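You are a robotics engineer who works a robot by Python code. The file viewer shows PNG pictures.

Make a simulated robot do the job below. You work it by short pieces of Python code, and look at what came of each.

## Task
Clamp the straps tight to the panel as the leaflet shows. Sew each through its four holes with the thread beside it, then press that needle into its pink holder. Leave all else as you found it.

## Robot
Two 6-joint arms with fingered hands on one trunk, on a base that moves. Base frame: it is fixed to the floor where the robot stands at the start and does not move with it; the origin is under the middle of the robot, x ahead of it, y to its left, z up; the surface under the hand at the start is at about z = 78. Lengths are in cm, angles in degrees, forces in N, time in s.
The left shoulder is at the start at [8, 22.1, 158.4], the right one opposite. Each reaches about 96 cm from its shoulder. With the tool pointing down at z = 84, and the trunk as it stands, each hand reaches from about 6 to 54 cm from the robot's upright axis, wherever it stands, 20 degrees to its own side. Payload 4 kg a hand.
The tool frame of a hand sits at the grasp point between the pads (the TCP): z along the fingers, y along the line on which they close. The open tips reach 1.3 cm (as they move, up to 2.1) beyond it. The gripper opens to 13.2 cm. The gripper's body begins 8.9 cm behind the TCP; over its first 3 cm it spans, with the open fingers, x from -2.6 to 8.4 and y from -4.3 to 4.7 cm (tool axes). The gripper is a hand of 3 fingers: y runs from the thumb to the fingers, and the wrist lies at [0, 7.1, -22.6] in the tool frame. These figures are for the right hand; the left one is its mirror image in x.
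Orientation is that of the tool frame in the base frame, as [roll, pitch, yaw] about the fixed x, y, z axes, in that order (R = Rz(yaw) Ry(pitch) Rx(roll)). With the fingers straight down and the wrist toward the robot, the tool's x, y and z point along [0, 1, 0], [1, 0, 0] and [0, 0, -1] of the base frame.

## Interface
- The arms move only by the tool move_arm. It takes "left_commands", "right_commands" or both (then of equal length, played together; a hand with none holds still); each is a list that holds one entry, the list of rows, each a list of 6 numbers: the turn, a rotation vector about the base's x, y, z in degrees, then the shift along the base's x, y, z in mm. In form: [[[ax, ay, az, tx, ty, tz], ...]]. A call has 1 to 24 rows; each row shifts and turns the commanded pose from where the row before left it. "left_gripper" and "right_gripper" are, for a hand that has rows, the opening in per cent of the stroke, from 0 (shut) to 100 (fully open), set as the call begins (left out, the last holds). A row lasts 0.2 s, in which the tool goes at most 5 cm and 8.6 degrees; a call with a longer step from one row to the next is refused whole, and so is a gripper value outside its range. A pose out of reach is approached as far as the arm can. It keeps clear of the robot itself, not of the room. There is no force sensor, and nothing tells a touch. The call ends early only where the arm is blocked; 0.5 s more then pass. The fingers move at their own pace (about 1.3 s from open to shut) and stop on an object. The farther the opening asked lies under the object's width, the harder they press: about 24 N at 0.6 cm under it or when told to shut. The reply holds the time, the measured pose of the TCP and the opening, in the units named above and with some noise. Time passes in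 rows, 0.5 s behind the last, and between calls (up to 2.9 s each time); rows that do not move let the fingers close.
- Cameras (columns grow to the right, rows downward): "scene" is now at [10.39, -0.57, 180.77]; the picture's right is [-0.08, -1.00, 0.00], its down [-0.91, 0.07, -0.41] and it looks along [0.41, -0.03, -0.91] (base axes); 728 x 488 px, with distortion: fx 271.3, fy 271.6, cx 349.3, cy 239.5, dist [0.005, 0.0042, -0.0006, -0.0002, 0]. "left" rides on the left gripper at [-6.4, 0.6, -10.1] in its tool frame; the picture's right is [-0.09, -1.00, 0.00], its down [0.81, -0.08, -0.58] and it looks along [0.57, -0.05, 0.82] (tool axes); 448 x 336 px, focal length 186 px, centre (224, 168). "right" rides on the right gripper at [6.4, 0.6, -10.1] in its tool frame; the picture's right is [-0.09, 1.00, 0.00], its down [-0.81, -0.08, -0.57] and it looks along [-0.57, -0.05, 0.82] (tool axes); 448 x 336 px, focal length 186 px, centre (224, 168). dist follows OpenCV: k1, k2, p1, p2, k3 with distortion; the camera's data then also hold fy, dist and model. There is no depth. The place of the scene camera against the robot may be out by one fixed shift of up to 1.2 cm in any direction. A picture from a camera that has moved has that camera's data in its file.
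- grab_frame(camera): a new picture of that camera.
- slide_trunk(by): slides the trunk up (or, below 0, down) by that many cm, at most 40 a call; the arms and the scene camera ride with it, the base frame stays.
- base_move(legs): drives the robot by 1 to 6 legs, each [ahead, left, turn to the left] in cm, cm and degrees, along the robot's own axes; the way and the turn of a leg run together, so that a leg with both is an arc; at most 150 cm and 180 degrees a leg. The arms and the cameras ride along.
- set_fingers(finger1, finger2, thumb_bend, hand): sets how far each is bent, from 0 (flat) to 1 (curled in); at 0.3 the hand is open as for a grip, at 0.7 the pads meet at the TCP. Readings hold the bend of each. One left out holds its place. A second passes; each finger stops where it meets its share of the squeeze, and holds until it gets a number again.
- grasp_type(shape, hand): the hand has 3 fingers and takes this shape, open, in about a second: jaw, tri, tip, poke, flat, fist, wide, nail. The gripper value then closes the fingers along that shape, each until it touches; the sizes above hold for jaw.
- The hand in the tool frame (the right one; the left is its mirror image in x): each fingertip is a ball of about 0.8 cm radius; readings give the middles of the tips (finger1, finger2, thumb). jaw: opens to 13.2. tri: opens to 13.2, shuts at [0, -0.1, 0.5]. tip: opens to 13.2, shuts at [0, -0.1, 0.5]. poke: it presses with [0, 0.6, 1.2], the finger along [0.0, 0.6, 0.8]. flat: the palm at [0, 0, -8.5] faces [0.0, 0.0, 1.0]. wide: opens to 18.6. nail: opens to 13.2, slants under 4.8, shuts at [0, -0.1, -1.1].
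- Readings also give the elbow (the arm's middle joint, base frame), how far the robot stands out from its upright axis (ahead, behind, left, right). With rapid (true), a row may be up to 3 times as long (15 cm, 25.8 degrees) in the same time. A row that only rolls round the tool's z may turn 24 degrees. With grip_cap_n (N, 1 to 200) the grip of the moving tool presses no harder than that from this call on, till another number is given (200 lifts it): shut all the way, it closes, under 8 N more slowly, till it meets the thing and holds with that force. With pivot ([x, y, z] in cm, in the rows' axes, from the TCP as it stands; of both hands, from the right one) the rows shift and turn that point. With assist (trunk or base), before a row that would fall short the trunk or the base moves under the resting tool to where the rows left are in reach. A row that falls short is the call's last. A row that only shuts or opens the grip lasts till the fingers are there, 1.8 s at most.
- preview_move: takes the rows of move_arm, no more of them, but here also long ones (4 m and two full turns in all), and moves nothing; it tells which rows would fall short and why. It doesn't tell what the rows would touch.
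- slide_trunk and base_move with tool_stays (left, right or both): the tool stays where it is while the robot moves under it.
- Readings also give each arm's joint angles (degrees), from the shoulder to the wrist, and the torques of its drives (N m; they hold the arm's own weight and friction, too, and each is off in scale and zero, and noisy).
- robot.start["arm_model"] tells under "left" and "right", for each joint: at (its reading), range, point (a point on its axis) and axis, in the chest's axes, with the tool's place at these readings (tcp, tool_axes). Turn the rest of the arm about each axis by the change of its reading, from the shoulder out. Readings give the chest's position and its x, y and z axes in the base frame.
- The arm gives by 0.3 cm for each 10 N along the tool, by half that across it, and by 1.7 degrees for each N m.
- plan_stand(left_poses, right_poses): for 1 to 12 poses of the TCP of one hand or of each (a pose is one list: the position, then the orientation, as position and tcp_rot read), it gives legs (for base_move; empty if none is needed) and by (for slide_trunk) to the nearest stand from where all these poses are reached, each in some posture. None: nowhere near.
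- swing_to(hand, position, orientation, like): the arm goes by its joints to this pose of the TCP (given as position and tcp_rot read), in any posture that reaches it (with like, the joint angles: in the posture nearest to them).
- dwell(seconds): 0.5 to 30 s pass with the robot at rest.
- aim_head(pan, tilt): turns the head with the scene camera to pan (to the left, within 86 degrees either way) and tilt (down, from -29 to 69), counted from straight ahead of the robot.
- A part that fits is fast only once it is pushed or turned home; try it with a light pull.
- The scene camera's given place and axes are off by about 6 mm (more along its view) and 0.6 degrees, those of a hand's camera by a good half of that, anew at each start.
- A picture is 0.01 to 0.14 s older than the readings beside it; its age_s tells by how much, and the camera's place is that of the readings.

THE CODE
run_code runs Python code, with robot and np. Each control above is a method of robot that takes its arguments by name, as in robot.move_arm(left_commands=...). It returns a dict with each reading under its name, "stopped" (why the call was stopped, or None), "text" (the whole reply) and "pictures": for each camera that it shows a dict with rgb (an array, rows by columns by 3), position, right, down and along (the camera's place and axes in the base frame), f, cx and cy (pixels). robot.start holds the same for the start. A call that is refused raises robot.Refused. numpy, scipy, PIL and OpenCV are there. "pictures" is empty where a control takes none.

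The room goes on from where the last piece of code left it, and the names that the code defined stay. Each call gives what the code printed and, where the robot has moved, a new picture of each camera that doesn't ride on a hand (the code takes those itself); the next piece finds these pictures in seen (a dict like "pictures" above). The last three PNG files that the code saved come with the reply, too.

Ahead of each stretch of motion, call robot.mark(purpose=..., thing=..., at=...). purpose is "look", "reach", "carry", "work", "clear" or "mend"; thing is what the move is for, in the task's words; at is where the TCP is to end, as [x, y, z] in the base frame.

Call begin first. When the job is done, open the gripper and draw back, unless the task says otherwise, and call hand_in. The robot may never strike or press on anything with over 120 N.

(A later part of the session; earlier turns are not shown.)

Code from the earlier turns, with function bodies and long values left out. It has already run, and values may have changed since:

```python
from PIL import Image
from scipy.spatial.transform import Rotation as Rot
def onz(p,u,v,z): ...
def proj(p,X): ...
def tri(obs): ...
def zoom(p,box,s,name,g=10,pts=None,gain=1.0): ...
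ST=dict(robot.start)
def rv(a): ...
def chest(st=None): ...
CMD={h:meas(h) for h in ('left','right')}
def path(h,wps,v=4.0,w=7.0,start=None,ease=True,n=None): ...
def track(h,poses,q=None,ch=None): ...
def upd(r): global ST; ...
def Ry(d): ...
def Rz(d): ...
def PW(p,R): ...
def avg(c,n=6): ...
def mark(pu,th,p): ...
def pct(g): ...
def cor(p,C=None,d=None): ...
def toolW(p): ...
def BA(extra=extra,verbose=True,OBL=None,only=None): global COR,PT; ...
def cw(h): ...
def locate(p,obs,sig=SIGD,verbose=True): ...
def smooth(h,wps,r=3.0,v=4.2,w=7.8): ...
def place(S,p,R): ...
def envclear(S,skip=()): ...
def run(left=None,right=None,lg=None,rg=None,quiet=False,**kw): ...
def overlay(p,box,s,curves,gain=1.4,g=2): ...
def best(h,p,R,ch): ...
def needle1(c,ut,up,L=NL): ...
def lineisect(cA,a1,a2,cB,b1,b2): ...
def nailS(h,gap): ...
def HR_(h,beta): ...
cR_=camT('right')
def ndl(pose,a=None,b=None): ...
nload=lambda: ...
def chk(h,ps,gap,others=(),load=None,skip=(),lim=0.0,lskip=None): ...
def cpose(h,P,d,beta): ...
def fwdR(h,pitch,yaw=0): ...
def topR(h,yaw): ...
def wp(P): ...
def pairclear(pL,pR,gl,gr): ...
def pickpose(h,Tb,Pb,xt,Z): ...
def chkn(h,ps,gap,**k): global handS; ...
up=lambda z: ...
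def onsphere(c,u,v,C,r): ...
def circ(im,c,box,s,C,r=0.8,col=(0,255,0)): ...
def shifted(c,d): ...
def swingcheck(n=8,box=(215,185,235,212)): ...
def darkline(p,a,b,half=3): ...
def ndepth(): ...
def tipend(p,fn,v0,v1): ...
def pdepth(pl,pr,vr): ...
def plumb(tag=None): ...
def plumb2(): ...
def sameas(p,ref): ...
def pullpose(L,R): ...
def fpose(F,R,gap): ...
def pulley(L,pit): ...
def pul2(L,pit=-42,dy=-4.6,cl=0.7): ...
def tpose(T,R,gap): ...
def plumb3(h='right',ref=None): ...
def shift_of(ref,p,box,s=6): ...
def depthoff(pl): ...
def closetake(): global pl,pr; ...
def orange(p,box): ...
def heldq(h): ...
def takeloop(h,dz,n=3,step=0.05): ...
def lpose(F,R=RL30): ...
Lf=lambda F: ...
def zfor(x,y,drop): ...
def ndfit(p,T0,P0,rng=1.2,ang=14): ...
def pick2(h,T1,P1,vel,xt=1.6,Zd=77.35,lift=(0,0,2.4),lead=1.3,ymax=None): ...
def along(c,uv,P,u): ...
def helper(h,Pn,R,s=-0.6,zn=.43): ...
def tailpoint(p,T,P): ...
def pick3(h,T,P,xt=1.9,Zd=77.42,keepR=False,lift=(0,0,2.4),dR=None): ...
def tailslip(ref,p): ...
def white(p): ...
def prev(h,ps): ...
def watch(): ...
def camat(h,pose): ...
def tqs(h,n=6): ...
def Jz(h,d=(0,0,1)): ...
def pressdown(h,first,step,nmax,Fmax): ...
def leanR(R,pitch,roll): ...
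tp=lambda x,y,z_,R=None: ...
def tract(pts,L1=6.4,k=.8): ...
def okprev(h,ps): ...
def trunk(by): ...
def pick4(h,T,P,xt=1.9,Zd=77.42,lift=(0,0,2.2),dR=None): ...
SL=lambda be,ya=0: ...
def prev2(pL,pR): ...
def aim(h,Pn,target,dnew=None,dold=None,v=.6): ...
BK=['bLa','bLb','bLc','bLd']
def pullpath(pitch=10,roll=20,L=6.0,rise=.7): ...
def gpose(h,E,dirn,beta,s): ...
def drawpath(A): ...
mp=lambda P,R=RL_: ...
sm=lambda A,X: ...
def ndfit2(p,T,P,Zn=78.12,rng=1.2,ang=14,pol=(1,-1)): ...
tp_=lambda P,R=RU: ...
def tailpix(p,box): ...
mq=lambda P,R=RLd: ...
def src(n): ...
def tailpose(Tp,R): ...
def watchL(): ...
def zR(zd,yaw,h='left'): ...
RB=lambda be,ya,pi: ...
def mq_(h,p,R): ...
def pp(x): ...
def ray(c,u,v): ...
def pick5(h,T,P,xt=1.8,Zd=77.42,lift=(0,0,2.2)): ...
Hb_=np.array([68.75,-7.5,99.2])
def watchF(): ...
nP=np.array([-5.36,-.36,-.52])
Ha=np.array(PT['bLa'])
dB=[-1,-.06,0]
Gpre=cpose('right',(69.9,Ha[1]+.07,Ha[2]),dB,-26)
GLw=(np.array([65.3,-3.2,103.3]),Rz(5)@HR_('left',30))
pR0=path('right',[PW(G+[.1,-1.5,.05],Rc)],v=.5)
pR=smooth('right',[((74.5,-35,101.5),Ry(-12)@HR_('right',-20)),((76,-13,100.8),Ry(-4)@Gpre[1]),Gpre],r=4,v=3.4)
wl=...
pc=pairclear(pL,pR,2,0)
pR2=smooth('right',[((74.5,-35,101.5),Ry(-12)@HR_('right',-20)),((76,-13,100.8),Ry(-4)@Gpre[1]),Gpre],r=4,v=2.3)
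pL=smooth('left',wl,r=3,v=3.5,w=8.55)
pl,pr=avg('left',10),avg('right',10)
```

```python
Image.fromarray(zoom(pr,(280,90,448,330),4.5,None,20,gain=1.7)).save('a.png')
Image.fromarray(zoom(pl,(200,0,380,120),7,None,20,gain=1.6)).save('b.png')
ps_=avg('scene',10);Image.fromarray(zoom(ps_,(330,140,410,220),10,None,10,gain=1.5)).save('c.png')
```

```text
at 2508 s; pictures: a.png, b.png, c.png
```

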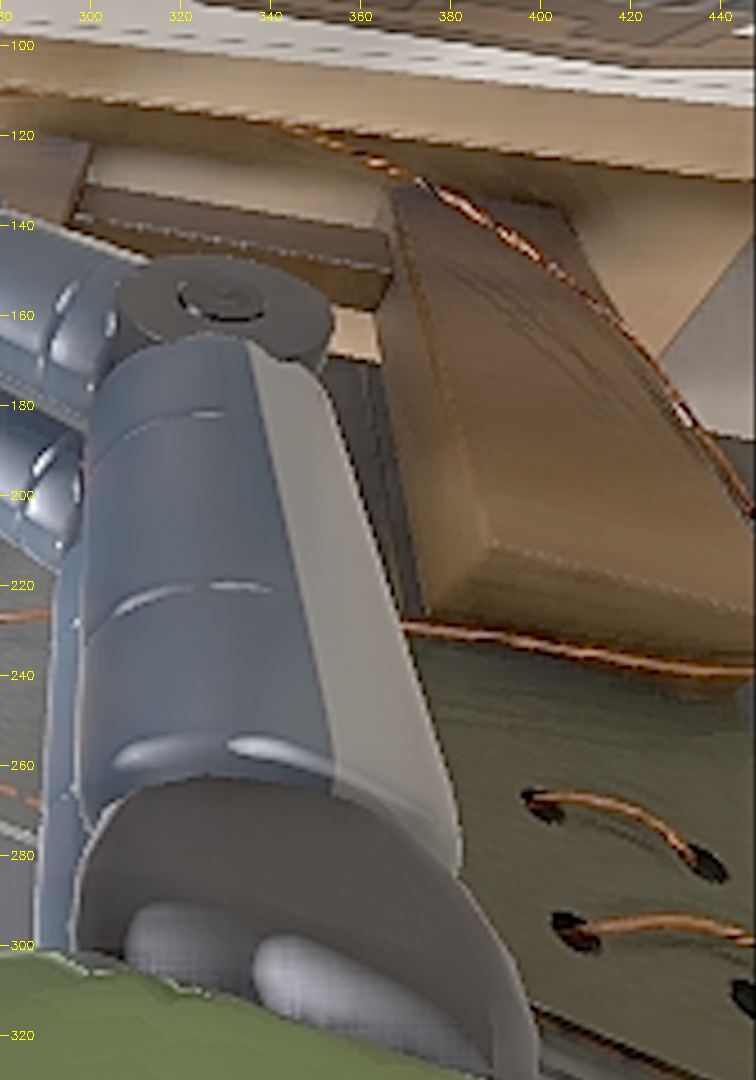

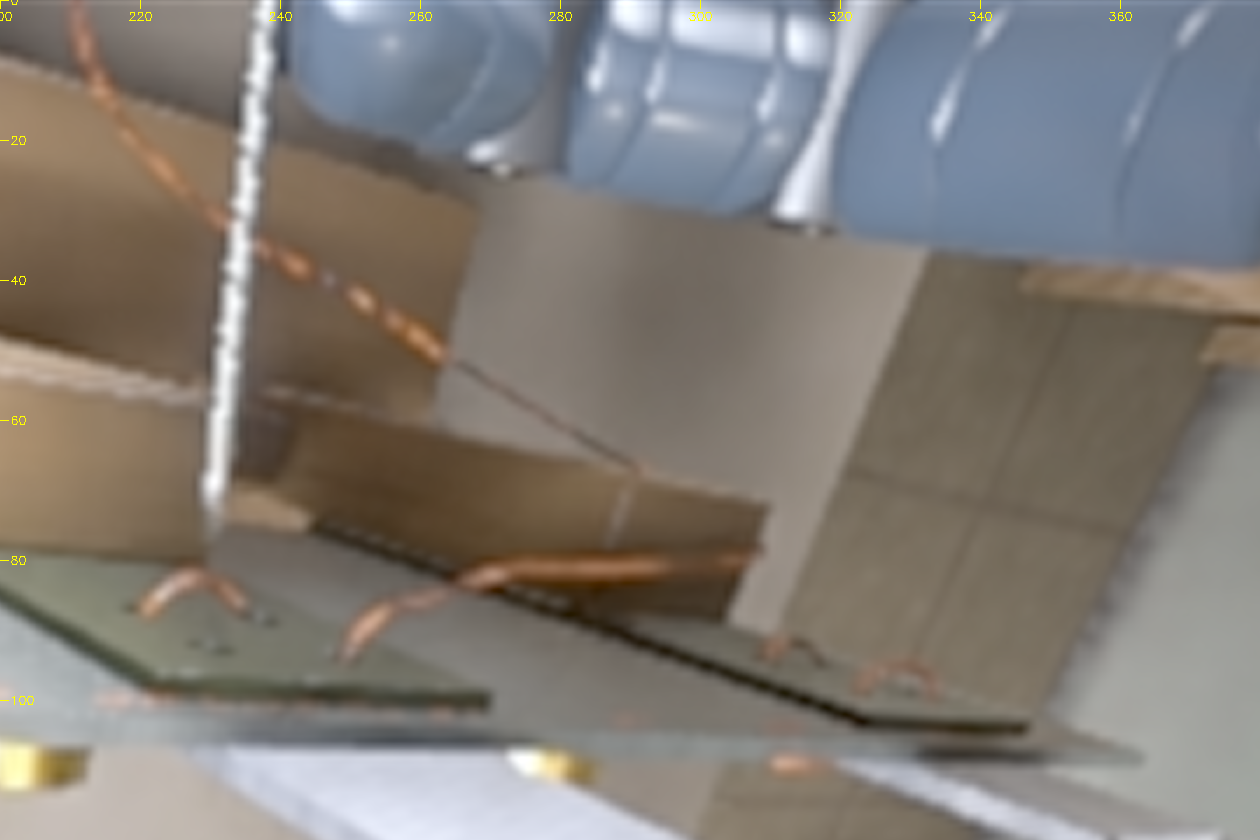

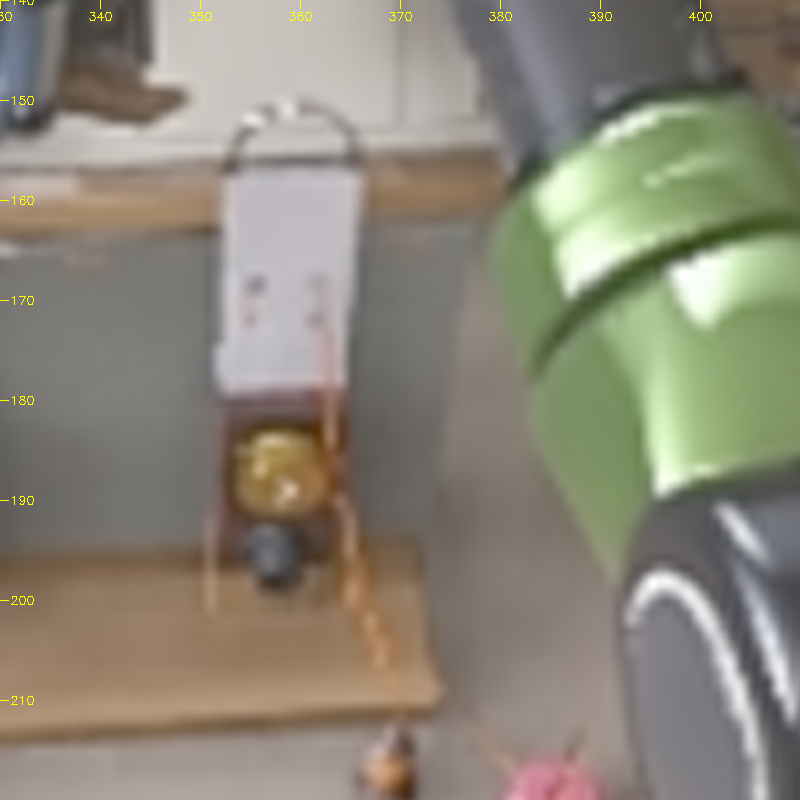

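```python
Vx=np.array([70.8,-20.5,94.3])
for P,R_ in (((77,-4,123),Ry(-45)@HR_('right',-26)),((77,-4,123),Ry(-60)@HR_('right',-35)),((77,-4,123),Ry(-35)@HR_('right',-45)),((77,-4,123),Ry(-30)@HR_('right',-60))):
    G=tp_(P,R_);ps=smooth('right',[tp_((77.2,-5,108),rv(.4*Rot.from_matrix(R_@Gpre[1].T).as_rotvec())@Gpre[1]),G],r=3,v=3.2)
    print(best('right',*G,chest())[:36],chkn('right',ps,0,load=nload()),min(pairclear([CMD['left']],ps,2,0)),np.linalg.norm(np.array(P)-Vx).round(1))
```

```text
right 9 rows env (np.float64(2.76), 'leaf', array([75.3, -5.3, 99.3])) other 9.0 load (np.float64(1.05), 'stripL', array([75.3, -5.3, 99.3])) margin 31 err 0.01
[-15, 36, 97, 55, -79, 94] m35 | [-1 True 4.0 33.7
right 9 rows env (np.float64(2.76), 'leaf', array([75.3, -5.3, 99.2])) other 9.0 load (np.float64(1.05), 'stripL', array([75.3, -5.3, 99.2])) margin 31 err 0.01
[-12, 31, 96, 68, -74, 71] m40 | [-1 True 4.2 33.7
right 9 rows env (np.float64(2.65), 'leaf', array([75.3, -5.3, 99.3])) other 9.0 load (np.float64(1.04), 'stripL', array([75.3, -5.3, 99.3])) margin 30 err 0.00
[-9, 39, 85, 80, -82, 90] m33 | [-9, True 4.8 33.7
right 9 rows env (np.float64(2.59), 'leaf', array([75.3, -5.3, 99.3])) other 9.0 load (np.float64(1.04), 'stripL', array([75.3, -5.3, 99.3])) margin 29 err 0.00
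[-6, 41, 73, 97, -84, 83] m30 | [-6, True 5.3 33.7
at 2508 s; pictures: none, as the robot has not moved
```

```python
pl['d']=np.zeros(6);pr['d']=np.zeros(6)
locate(pl,{'bLa':(229.8,92),'bLb':(248.5,93.3),'bLd':(236.8,88),'bLc':(219.3,86.8)})
locate(pr,{'bLa':(225.6,225),'bLb':(245.3,233),'bLc':(234.3,210.2),'bLd':(253.2,216.7)});cl,cr=cor(pl),cor(pr)
Pn,e=tri([(cl,230.3,77.5),(cr,223.9,215.7)]);print(Pn,e);t,R=toolW(pr);print(R.T@(Pn-t),nP)
R_=Ry(-25)@HR_('right',-42);G=tp_((77.2,-4,122.5),R_)
ps=smooth('right',[tp_((77.3,-5,108),rv(.4*Rot.from_matrix(R_@Gpre[1].T).as_rotvec())@Gpre[1]),G],r=3,v=2.6)
assert chkn('right',ps,0,load=nload()) and min(pairclear([CMD['left']],ps,2,0))>3 and okprev('right',ps)
mark('mend','left thread: lift its slack loop off the right post',G[0])
run(right=ps)
pl,pr=avg('left',6),avg('right',6)
Image.fromarray(np.hstack([zoom(pl,(140,0,380,180),3.7,None,20,gain=1.5),zoom(pr,(130,60,370,240),3.7,None,20,gain=1.5)])).save('a.png')
```

```text
locate [-0.01  0.1  -0.05  0.07  0.01  0.01] res px [ 0.2  0.1 -0.   0.1 -0.2  0.1 -0.4 -0.3]
locate [ 0.03  0.1   0.    0.01 -0.   -0.05] res px [-0.1 -0.   0.2 -0.  -0.1 -0.2 -0.2  0.1]
[69.74 -5.49 99.1 ] [[-0.1, -0.1], [0.0, 0.1]]
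[-5.56 -0.34 -0.54] [-5.36 -0.36 -0.52]
right 10 rows env (np.float64(2.53), 'leaf', array([75.3, -5.3, 99.2])) other 9.0 load (np.float64(1.05), 'stripL', array([75.3, -5.3, 99.2])) margin 29 err 0.00
prev ok
t 2510.9
right W [ 75.69  -3.84 121.25] err [-0.06  0.04  0.02] rot err [-0.16  0.15 -0.06] gap 0.01 q [ -9.6  41.3  84.4  75.7 -83.  102.1]
at 2511 s; pictures: scene, a.png
```

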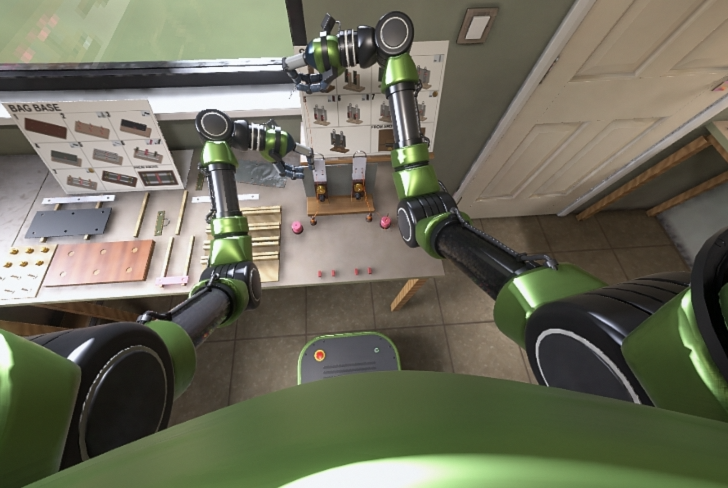

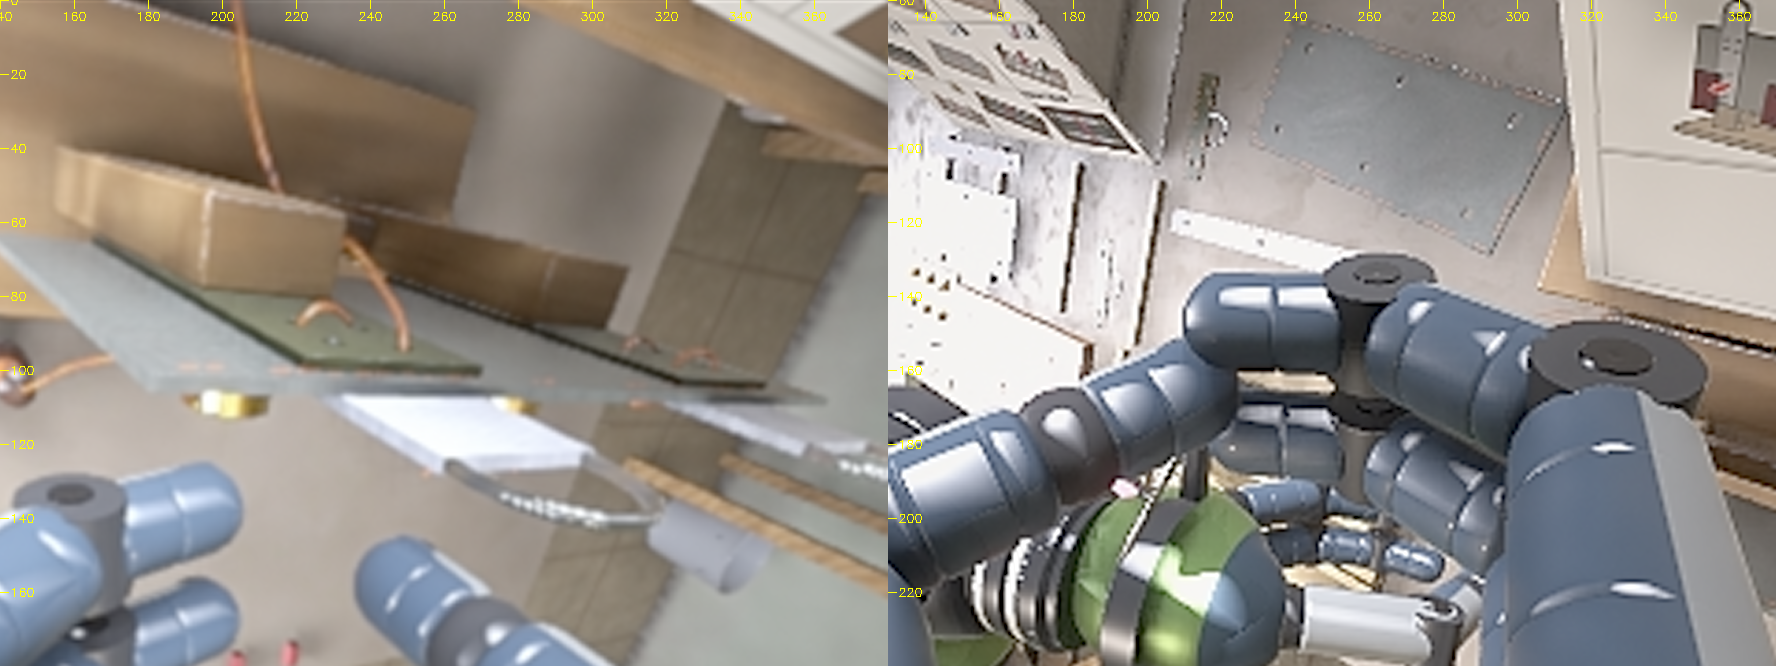

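```python
pr=avg('right',16);print(ST['right_fingertips'],ST['right_bend'])
Image.fromarray(zoom(pr,(170,115,280,230),8.5,None,10,gain=1.4)).save('a.png')
ps_=avg('scene',16);Image.fromarray(zoom(ps_,(270,40,340,120),11,None,10,gain=1.3)).save('b.png')
```

```text
[[1.17, 0.16, -1.05], [-1.18, 0.38, -0.89], [0.08, -0.63, -1.27]] [0.77, 0.76, 0.6]
at 2513 s; pictures: a.png, b.png
```

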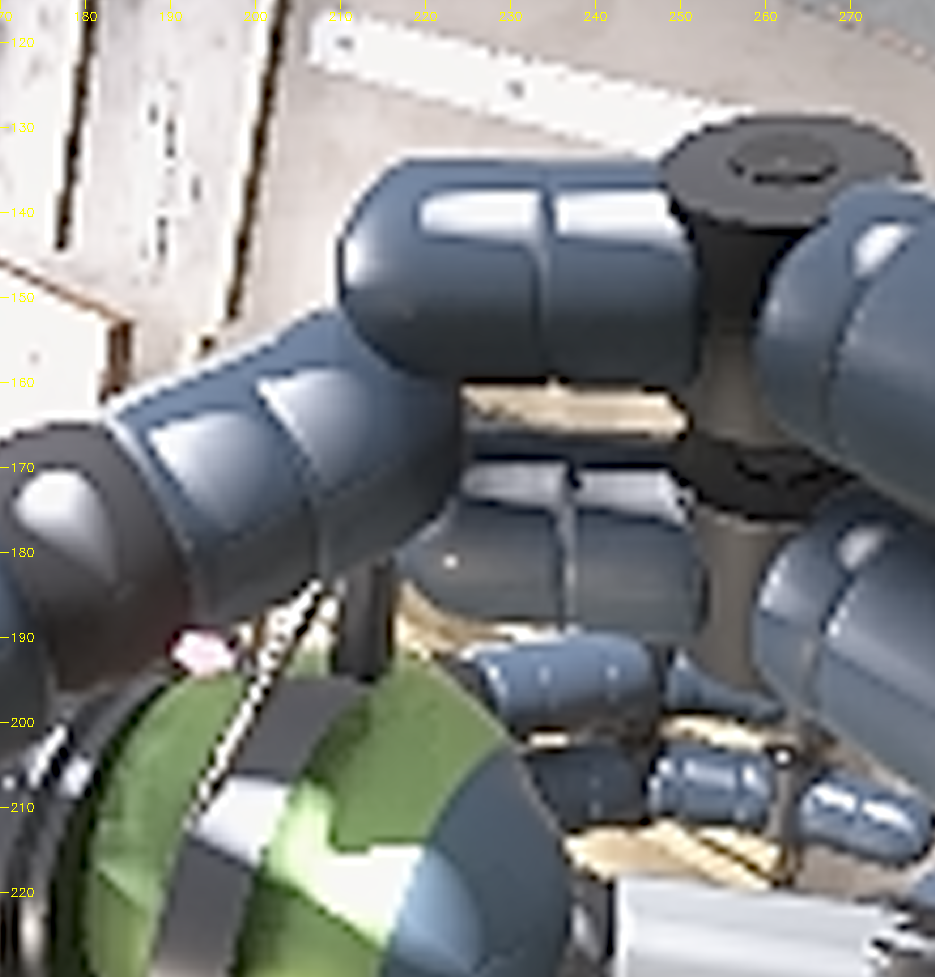

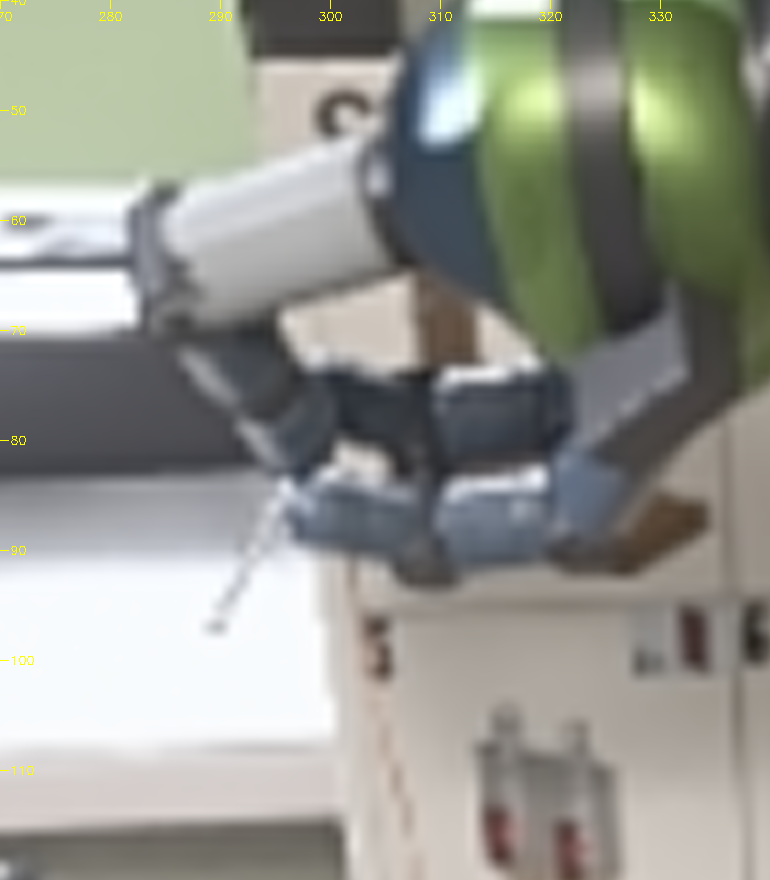

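```python
pr['d']=np.zeros(6);cr,cs=cor(pr),cor(ps_);t,R=toolW(pr)
Pn,e=tri([(cr,192,213),(cs,289.2,97.6)]);print(Pn,e,R.T@(Pn-t))
Q,e=tri([(cr,208,183.5),(cs,294.8,86.5)]);print(Q,e,R.T@(Q-t))
for z in (-1.5,-1,-.5,0,.5): print(z,onz(cR_,192,213,z).round(2),onz(cR_,208,183.5,z).round(2))
print([ (proj(cs,t+R@np.array(f)).round(1)) for f in ST['right_fingertips']])
```

```text
[ 70.41  -2.47 121.52] [[0.4, 0.2], [-0.1, -0.1]] [-4.59 -2.72 -0.92]
[ 73.54  -3.78 121.84] [[-0.1, -0.0], [0.0, 0.0]] [-1.62 -1.06 -1.02]
-1.5 [-3.91 -2.53 -1.5 ] [-1.22 -0.96 -1.5 ]
-1 [-4.47 -2.71 -1.  ] [-1.64 -1.06 -1.  ]
-0.5 [-5.04 -2.9  -0.5 ] [-2.05 -1.16 -0.5 ]
0 [-5.6  -3.08  0.  ] [-2.47 -1.26  0.  ]
0.5 [-6.16 -3.26  0.5 ] [-2.89 -1.35  0.5 ]
[array([298.7,  76.1]), array([299.7,  87. ]), array([296.6,  79.2])]
at 2513 s; pictures: none, as the robot has not moved
```

```python
nP=np.array([-4.75,-2.8,-.75]);nT=nP+7.22*np.array([.872,.49,0])
for be in (-35,-26,-18,-10,0):
    Gp=cpose('right',(69.7,Ha[1]+.06,Ha[2]),dB,be);s=''
    for xp in (66.0,65.7,65.4):
        Gf=cpose('right',(xp,Ha[1]-.17,Ha[2]),dB,be);s+=' %.2f %s'%envclear(place(nailS('right',0),*Gf))
    print(be,Gp[0].round(1),best('right',*Gp,chest())[:36],'%.1f %s'%envclear(place(nailS('right',0),*Gp)),s,'open %.2f'%envclear(place(nailS('right',2.2),*Gf))[0],pairclear([CMD['left']],[PW(*Gp),PW(*Gf)],2,0))
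```

```text
-35 [75.2 -4.9 98.5] unreach 2.0 leaf  0.22 strapL -0.08 strapL -0.38 strapL open -0.93 [5.5, 1.6]
-26 [75.2 -5.  98.5] unreach 2.1 leaf  0.25 strapL -0.04 strapL -0.34 strapL open -0.59 [5.2, 1.6]
-18 [75.2 -5.1 98.4] [-13, 62, 19, 55, -94, 65] m16 | [-1 2.3 leaf  0.36 strapL 0.07 strapL -0.20 strapL open -0.76 [5.0, 1.1]
-10 [75.2 -5.2 98.4] [-16, 64, 17, 48, -93, 69] m15 | [-1 2.5 leaf  0.41 panelJ 0.11 panelJ -0.19 panelJ open -0.77 [4.9, 0.6]
0 [75.2 -5.4 98.4] unreach 2.6 leaf  0.28 panelJ -0.00 panelJ -0.26 panelJ open -0.97 [3.2, 0.5]
at 2513 s; pictures: none, as the robot has not moved
```

```python
dB=[-1,-.045,0]
Gpre=cpose('right',(69.65,Ha[1]+.05,Ha[2]),dB,-17)
Gm=(Gpre[0]+[.5,0,7],Ry(-10)@Rz(-4)@Gpre[1])
ps=smooth('right',[Gm,(Gpre[0]+[.1,0,1.2],Ry(-1)@Gpre[1]),Gpre],r=2,v=2.2,w=5)
print(track('right',ps)[0][:,2].round(0))
assert chkn('right',ps,0,load=nload()) and min(pairclear([CMD['left']],ps,2,0))>2.5 and okprev('right',ps)
mark('carry','left needle to the back of the upper outer hole',Gpre[0])
run(right=ps)
pl,pr=avg('left',10),avg('right',10);print(ST['right_fingertips'])
Image.fromarray(np.hstack([zoom(pl,(180,10,300,130),7,None,10,gain=1.3),zoom(pr,(140,140,260,260),7,None,10,gain=1.4)])).save('b.png')
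for p in (pl,pr): p['d']=np.zeros(6);print(proj(cor(p),np.array([PT[k] for k in BK])).round(1).tolist())
```

```text
[81. 79. 76. 73. 70. 67. 64. 59. 53. 44. 31. 24.]
right 12 rows env (np.float64(2.38), 'leaf', array([75.2, -5.2, 98.4])) other 9.0 load (np.float64(0.78), 'stripL', array([75.2, -5.2, 98.4])) margin 15 err 0.01
prev ok
t 2516.7
right W [75.05 -5.04 98.52] err [-0.1   0.2   0.09] rot err [-0.4  -0.05  0.01] gap 0.01 q [-14.   56.5  31.3  54.3 -96.9  72.1]
[[1.17, 0.16, -1.05], [-1.18, 0.38, -0.89], [0.08, -0.63, -1.27]]
[[228.6, 91.9], [247.2, 93.2], [217.6, 86.3], [235.4, 87.8]]
[[191.8, 219.6], [210.5, 231.0], [200.1, 205.8], [217.2, 216.2]]
at 2517 s; pictures: scene, b.png
```

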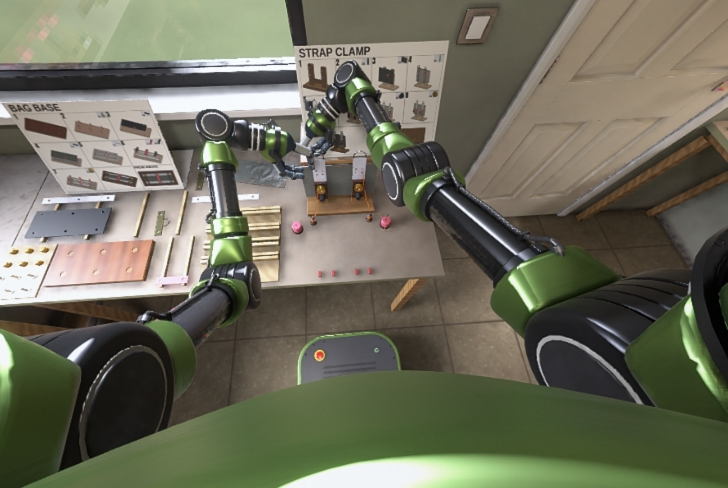

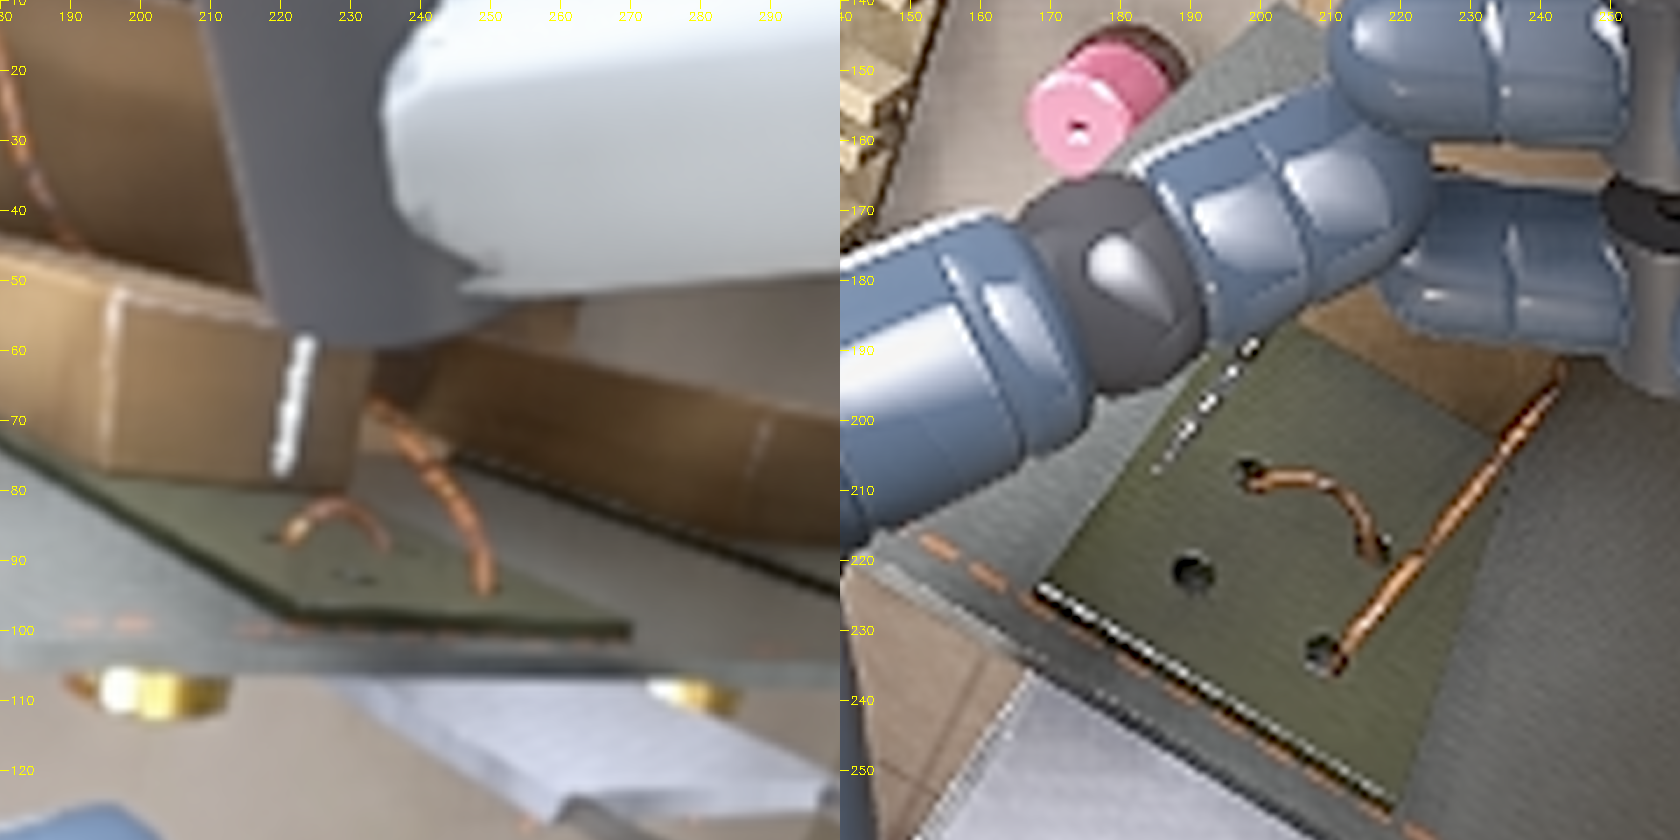

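```python
locate(pl,{'bLa':(230.3,92.3),'bLb':(248.7,93.8),'bLd':(236.8,88),'bLc':(219.5,86.8)})
locate(pr,{'bLa':(190.5,222),'bLb':(209.3,233.5),'bLc':(198.5,207.7),'bLd':(216.3,218.3)});cl,cr=cor(pl),cor(pr)
Pn,e=tri([(cl,220,78),(cr,185,207.7)]);t,R=toolW(pr);print(Pn,e,R.T@(Pn-t))
Lp,u=lineisect(cl,(223.3,59),(220.2,77),cr,(198.7,189.3),(185.5,207));print(Lp,u,R.T@u)
ims=[zoom(pr,(170,175,215,225),7,None,10,gain=1.4)]
for i in range(3):
    robot.dwell(seconds=1.0);ims.append(zoom(avg('right',4),(170,175,215,225),7,None,10,gain=1.4))
Image.fromarray(np.hstack(ims)).save('b.png')
```

```text
locate [ 0.01  0.11 -0.06  0.06  0.02  0.03] res px [-0.1 -0.  -0.  -0.2  0.   0.2 -0.3 -0.1]
locate [ 0.11  0.   -0.17 -0.   -0.07  0.  ] res px [-0.  -0.2  0.  -0.2  0.5  0.1 -0.2 -0.1]
[69.61 -4.68 98.99] [[0.1, 0.1], [-0.0, -0.1]] [-4.44 -3.36 -0.43]
[68.3  -4.56 99.13] [ 0.99 -0.1  -0.11] [0.77 0.63 0.07]
at 2520 s; pictures: scene, b.png
```

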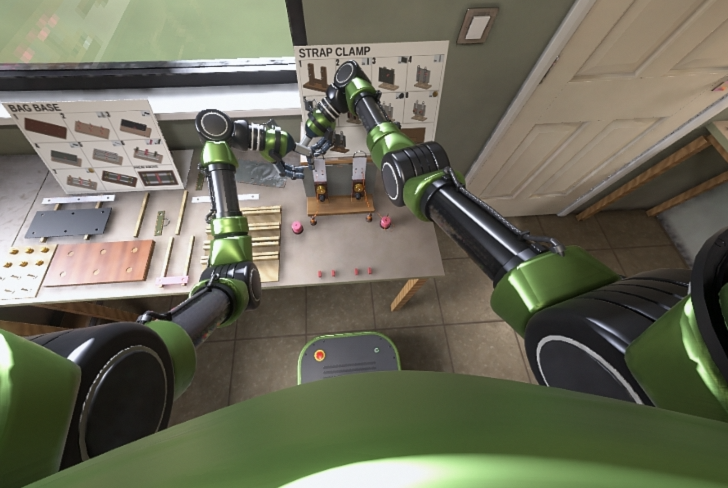

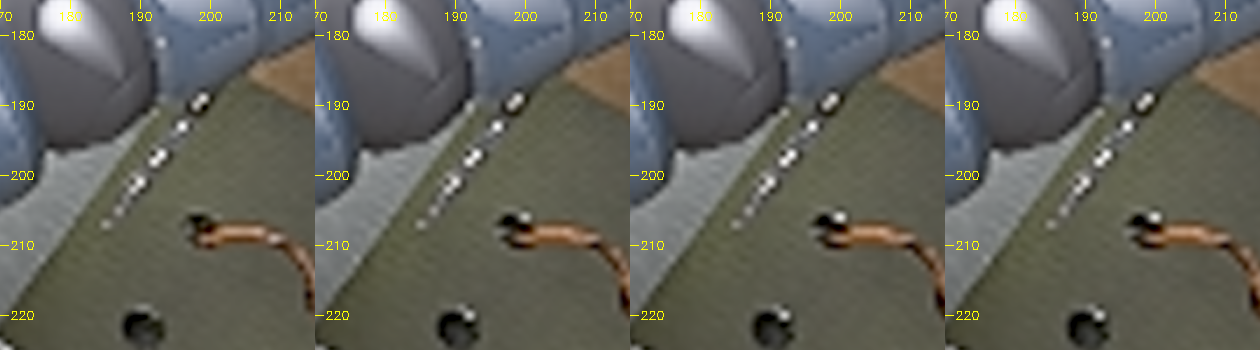

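```python
nP=np.array([-4.44,-3.36,-.43]);nT=nP+7.22*np.array([.772,.632,.07])
G,Rc=cw('right');RLy=topR('right',-19)
Gl=(np.array([64.6,-36.6,78.25]),RLy)
ps=smooth('right',[(G+[.7,-4,.6],Ry(-4)@Rz(-10)@Rc),((75,-24,98.5),Ry(-10)@Rz(0)@HR_('right',-12)),((70.5,-35,91),Ry(-9)@Rz(-14)@HR_('right',-5)),(Gl[0]+[.3,0,2.5],RLy),(Gl[0]+[0,0,.8],RLy)],r=3,v=2.2,w=4)
print(len(ps),[x.round(1) for x in ndl(Gl)])
assert chkn('right',ps,0,load=nload(),lim=.1) and okprev('right',ps[:24])
mark('mend','left needle: set it on the bench to grip it afresh',Gl[0])
run(right=ps)
pr=avg('right',4);print(ST['right_fingertips'])
Image.fromarray(zoom(pr,(120,80,320,280),4.5,None,20,gain=1.3)).save('b.png')
```

```text
23 [array([ 65.3, -38.1,  78.2]), array([ 61.5, -32. ,  78.7])]
right 23 rows env (np.float64(1.38), 'table', array([ 64.6, -36.6,  79. ])) other 9.0 load (np.float64(0.59), 'panelJ', array([ 73.2, -28.5,  95.4])) margin 18 err 0.00
prev ok
t 2525.9
right W [ 64.49 -36.59  79.02] err [-0.11  0.01 -0.03] rot err [ 0.05 -0.2   0.03] gap 0.01 q [ 10.9  17.5  70.9  39.9 -82.5  95.5]
[[1.17, 0.16, -1.05], [-1.18, 0.38, -0.89], [0.08, -0.63, -1.27]]
at 2526 s; pictures: scene, b.png
```

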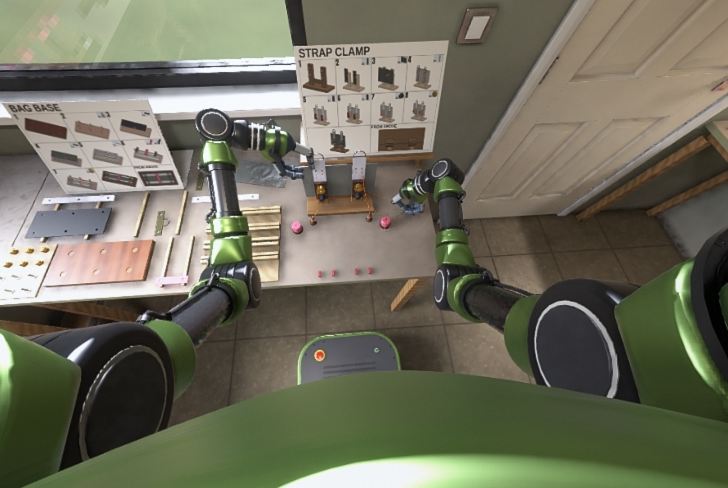

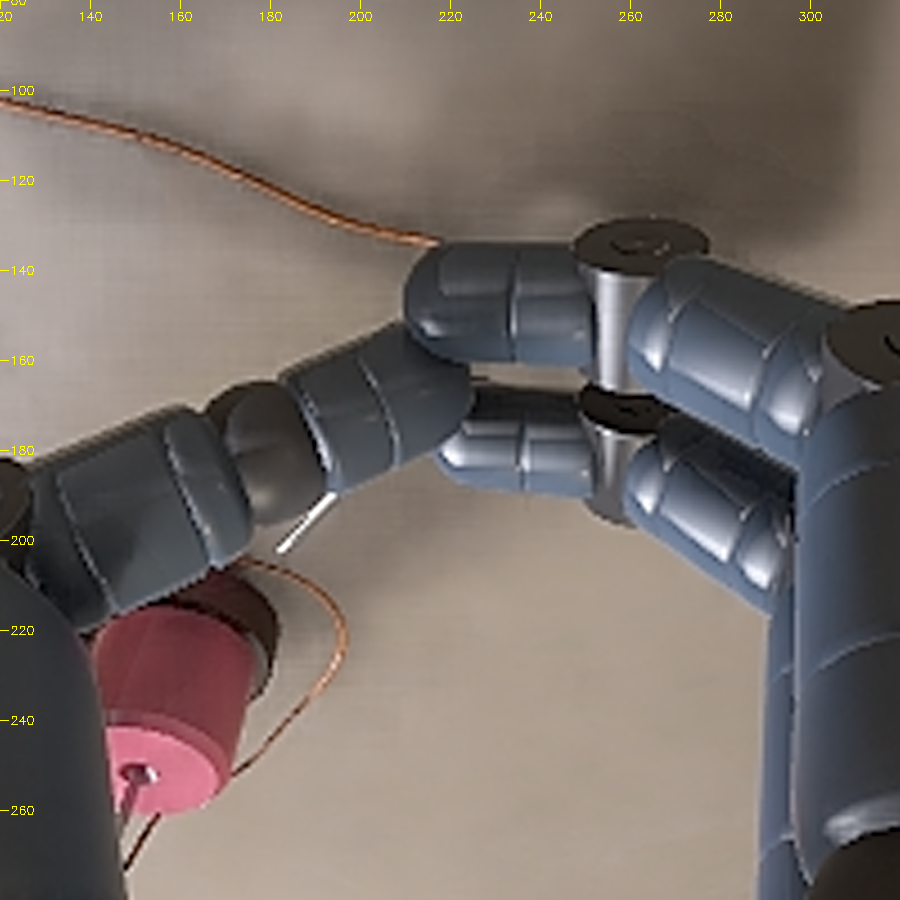

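```python
RLy=topR('right',24);Gl=(np.array([64.2,-39.0,78.3]),RLy);print([x.round(1) for x in ndl(Gl)])
ps=smooth('right',[(Gl[0]+[0,0,.8],RLy),Gl],r=.4,v=.8,w=6)
assert chkn('right',ps,0,lim=.1) and okprev('right',ps)
mark('mend','left needle: set it on the bench to grip it afresh',Gl[0])
run(right=ps,quiet=True);p0=avg('right',1)
run(right=[PW(*Gl)]*3+[PW(Gl[0]+[0,0,.5],RLy),PW(Gl[0]+[0,0,1.2],RLy)],rg=pct(3.0),grip_cap_n=15,quiet=True)
pr=avg('right',3);print(ST['right_fingertips'])
Image.fromarray(np.hstack([zoom(q,(140,80,300,260),5,None,20,gain=1.3) for q in (p0,pr)])).save('b.png')
```

```text
[array([ 65.7, -39.6,  78.2]), array([ 58.8, -37.7,  78.7])]
right 9 rows env (np.float64(0.63), 'table', array([ 64.2, -39. ,  78.3])) other 9.0 load (9, '') margin 11 err 0.01
prev ok
[[1.22, 2.27, -1.14], [-1.2, 2.34, -1.01], [-0.03, -2.42, -1.17]]
at 2530 s; pictures: scene, b.png
```

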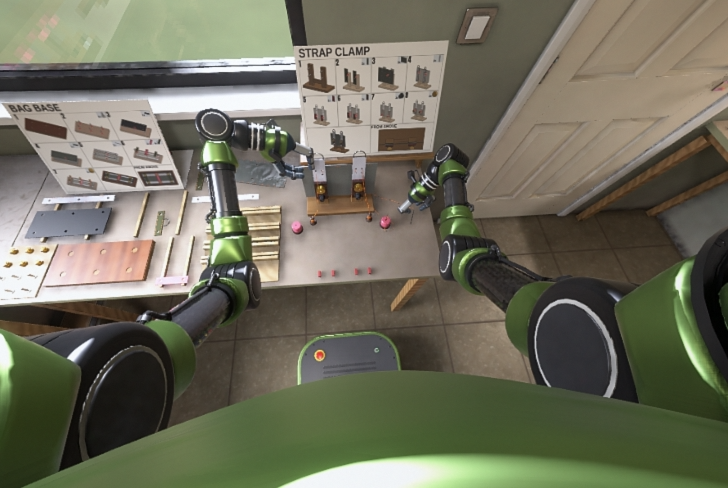

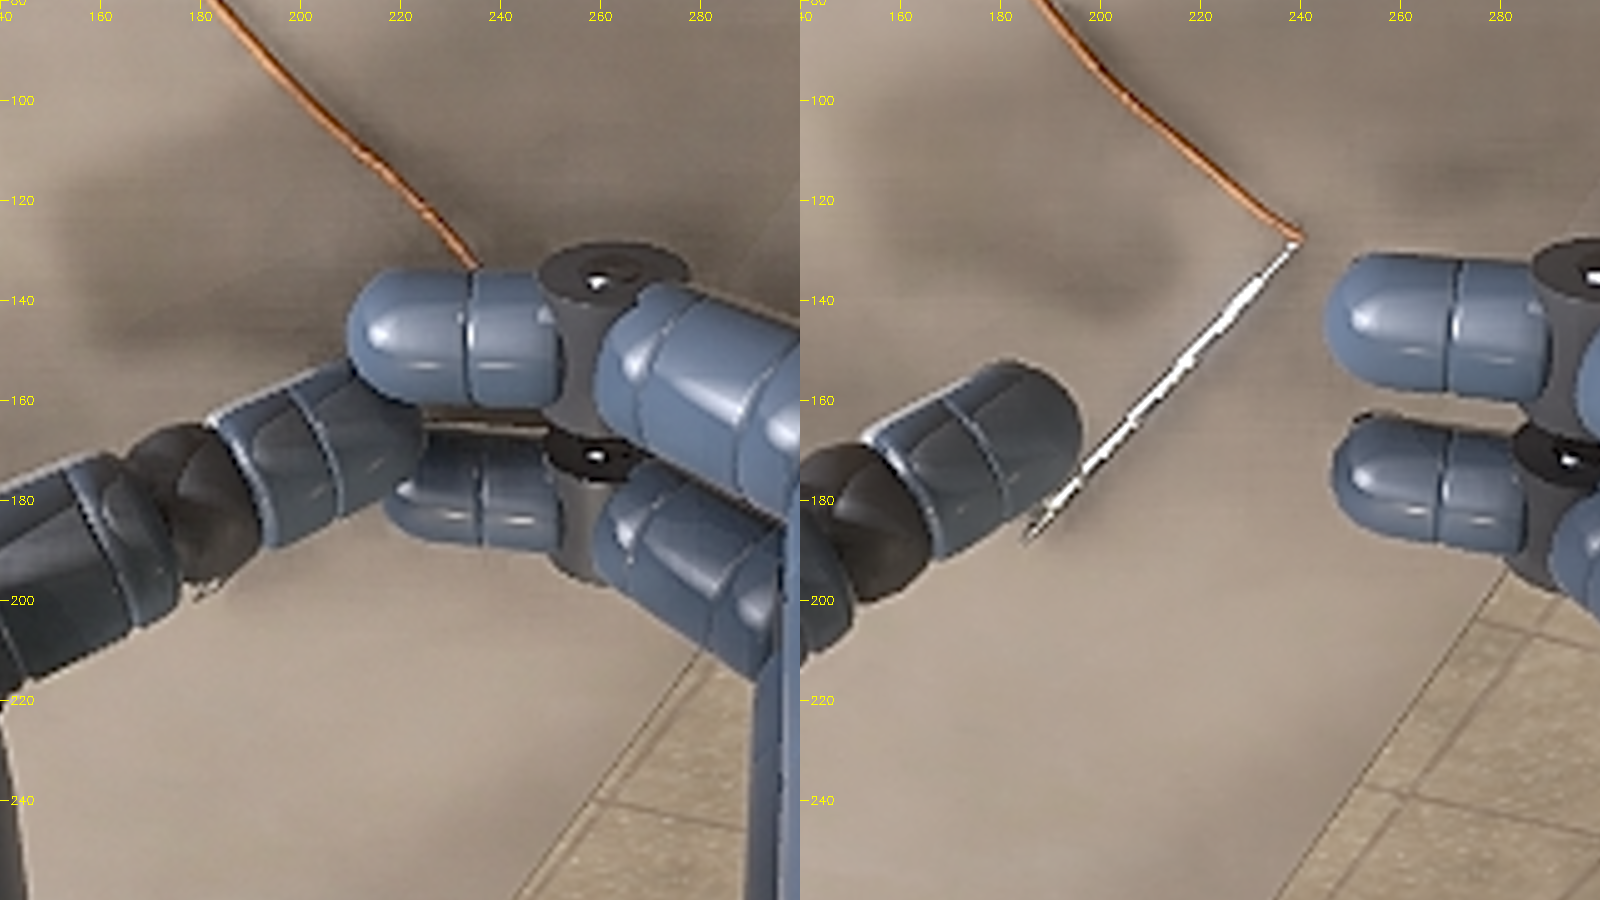

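```python
h='right';pr['d']=np.zeros(6);cr=cor(pr)
T=onz(cr,240.5,127.5,78.12);Pq=onz(cr,185,188.5,78.12);print(T,Pq,np.linalg.norm(T-Pq))
p=avg(h,2);T1,P1,sc=ndfit2(p,T,Pq,rng=2,ang=10,pol=(1,));print(T1,P1,np.degrees(np.arctan2(*(T1-P1)[1::-1])));assert sc>6
G=pickpose(h,T1,P1,1.8,79.5);ps=path(h,[PW(*G)],v=1.2,w=7);assert chkn(h,ps,3) and okprev(h,ps)
mark('reach','left needle (eye end)',np.r_[G[0][:2],77.4])
run(right=ps,rg=pct(1.8),quiet=True)
p=avg(h,2);T2,P2,sc=ndfit2(p,T1,P1,rng=1.2,ang=8,pol=(1,));print(T2,P2,sc)
Image.fromarray(overlay(p,(160,80,290,230),5,[(proj(cor(p),np.linspace(T2,P2,8)),(0,255,0))],g=10)).save('a.png')
if sc>6 and np.linalg.norm((T2+P2)/2-(T1+P1)/2)<.5: pr=pick5(h,T2,P2,xt=1.8)
```

```text
[ 65.67 -39.73  78.12] [ 58.91 -37.24  78.12] 7.194484470326832
fit 25.0 pol 1 tail shift -0.16
[ 65.61 -39.71  78.12] [ 58.83 -37.15  78.12] -20.70109059896401
right 8 rows env (np.float64(1.83), 'table', array([ 64.2, -39. ,  79.5])) other 9.0 load (9, '') margin 10 err 0.00
prev ok
fit 22.2 pol 1 tail shift 0.00
[ 65.67 -39.76  78.12] [ 58.89 -37.2   78.12] 22.195919
fit 24.7 pol 1 tail shift -0.12
in tool [ 1.99 -0.02  1.43] [-5.26 -0.08  1.4 ]
t 2538.6 gap 0.0 [[1.17, 0.52, -1.13], [-1.17, 0.37, -1.02], [0.01, -0.54, -1.33]] [0.76, 0.76, 0.6]
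[[1.16, 0.44, -1.11], [-1.17, 0.37, -1.02], [0.01, -0.54, -1.33]]
at 2540 s; pictures: scene, a.png, b.png
```

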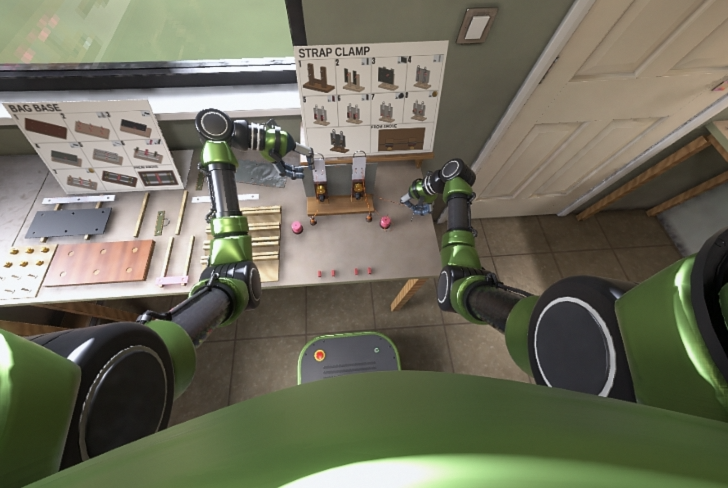

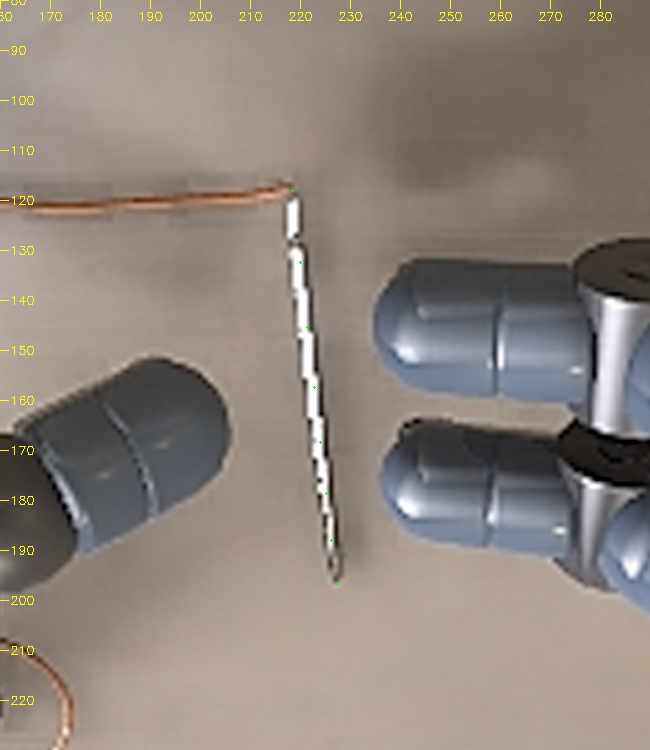

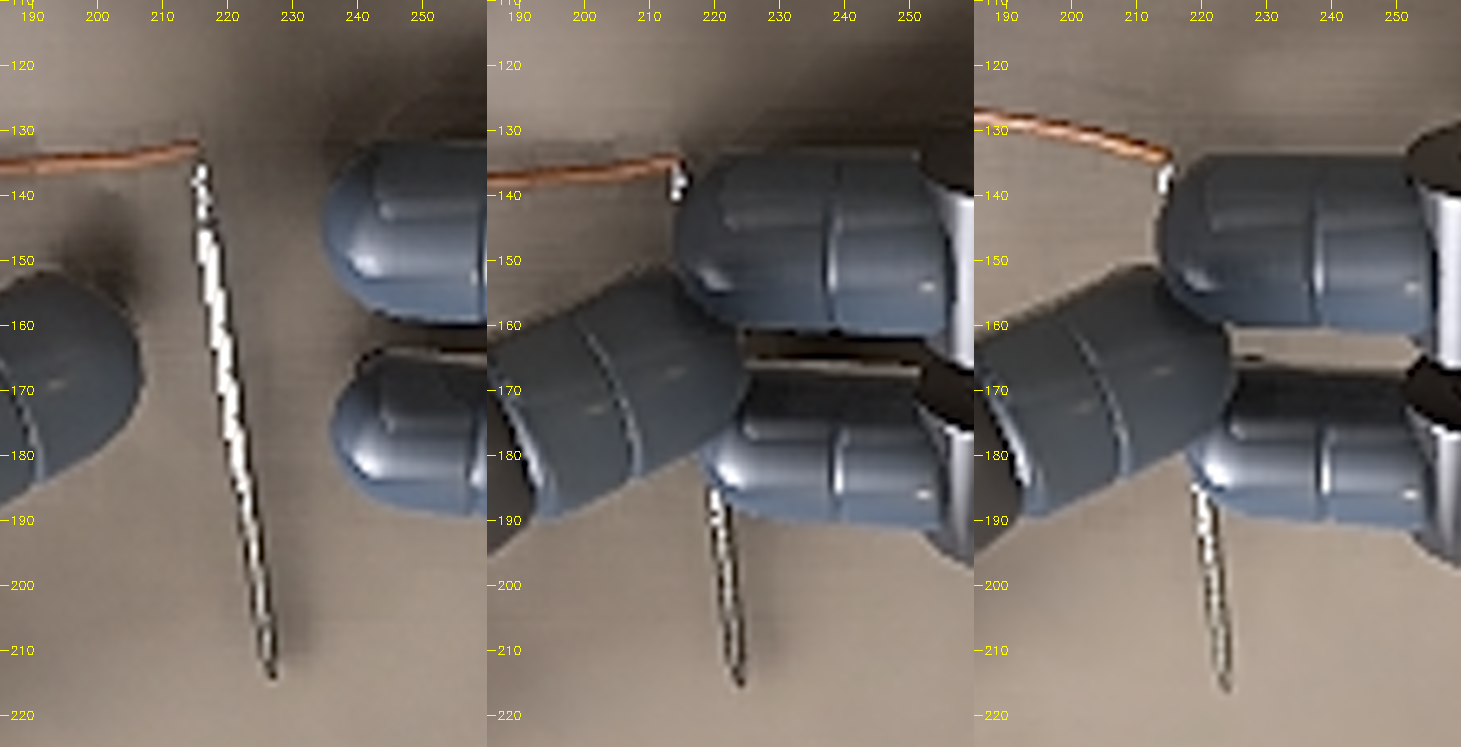

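```python
nT=np.array([1.78,-.22,-.5]);nP=np.array([-5.46,-.33,-.54]);print(needle1(cR_,(214.8,134.3),(223.7,216.3),L=7.22))
dB=[-1,-.06,0];Gpre=cpose('right',(69.8,Ha[1]+.0,Ha[2]),dB,-26)
wr=[(cw('right')[0]+[.5,0,6],Ry(-12)@Rz(-16)@HR_('right',-6)),tp_((71,-40,108),Ry(-36)@Rz(-8)@HR_('right',-20)),tp_((74,-35,127),Ry(-50)@HR_('right',-30)),tp_((76,-22,132),Ry(-48)@HR_('right',-32)),tp_((77,-10,125),Ry(-34)@HR_('right',-32)),tp_((77.6,-5.6,107),Ry(-8)@Gpre[1]),Gpre]
ps=smooth('right',wr,r=6,v=3.8,w=7);print(len(ps),[round(float(np.linalg.norm(ndl(wp(x))[0]-Hb_))) for x in ps])
assert chkn('right',ps,0,load=nload()) and min(pairclear([CMD['left']],ps,2,0))>2.5 and okprev('right',ps[::2]+ps[-1:])
mark('carry','left needle to the back of the upper outer hole',Gpre[0])
run(right=ps)
pl,pr=avg('left',10),avg('right',10);print(ST['right_fingertips'])
Image.fromarray(np.hstack([zoom(pl,(160,0,320,140),6,None,10,gain=1.3),zoom(pr,(160,110,300,250),6,None,10,gain=1.4)])).save('b.png')
for p in (pl,pr): p['d']=np.zeros(6);print(proj(cor(p),np.array([PT[k] for k in BK])).round(1).tolist())
```

```text
(array([ 1.78, -0.19, -0.69]), array([-5.44, -0.35, -0.69]))
28 [37, 36, 34, 33, 33, 32, 33, 33, 34, 34, 35, 36, 38, 38, 38, 37, 36, 34, 31, 29, 26, 22, 19, 16, 13, 11, 9, 9]
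right 28 rows env (np.float64(2.12), 'leaf', array([75.3, -5.3, 98.6])) other 9.0 load (np.float64(0.93), 'stripL', array([75.3, -5.3, 98.6])) margin 13 err 0.00
prev ok
t 2547.0
right W [75.28 -5.33 98.39] err [ 0.02 -0.01 -0.23] rot err [ 0.05  0.12 -0.05] gap 0.0 q [-11.   45.5  48.2  65.3 -84.   95.8]
[[1.16, 0.44, -1.11], [-1.15, 0.43, -0.93], [0.01, -0.54, -1.33]]
[[228.6, 92.1], [247.1, 93.5], [217.6, 86.6], [235.4, 88.1]]
[[223.0, 225.3], [242.9, 233.4], [232.0, 210.2], [250.7, 217.1]]
at 2547 s; pictures: scene, b.png
```

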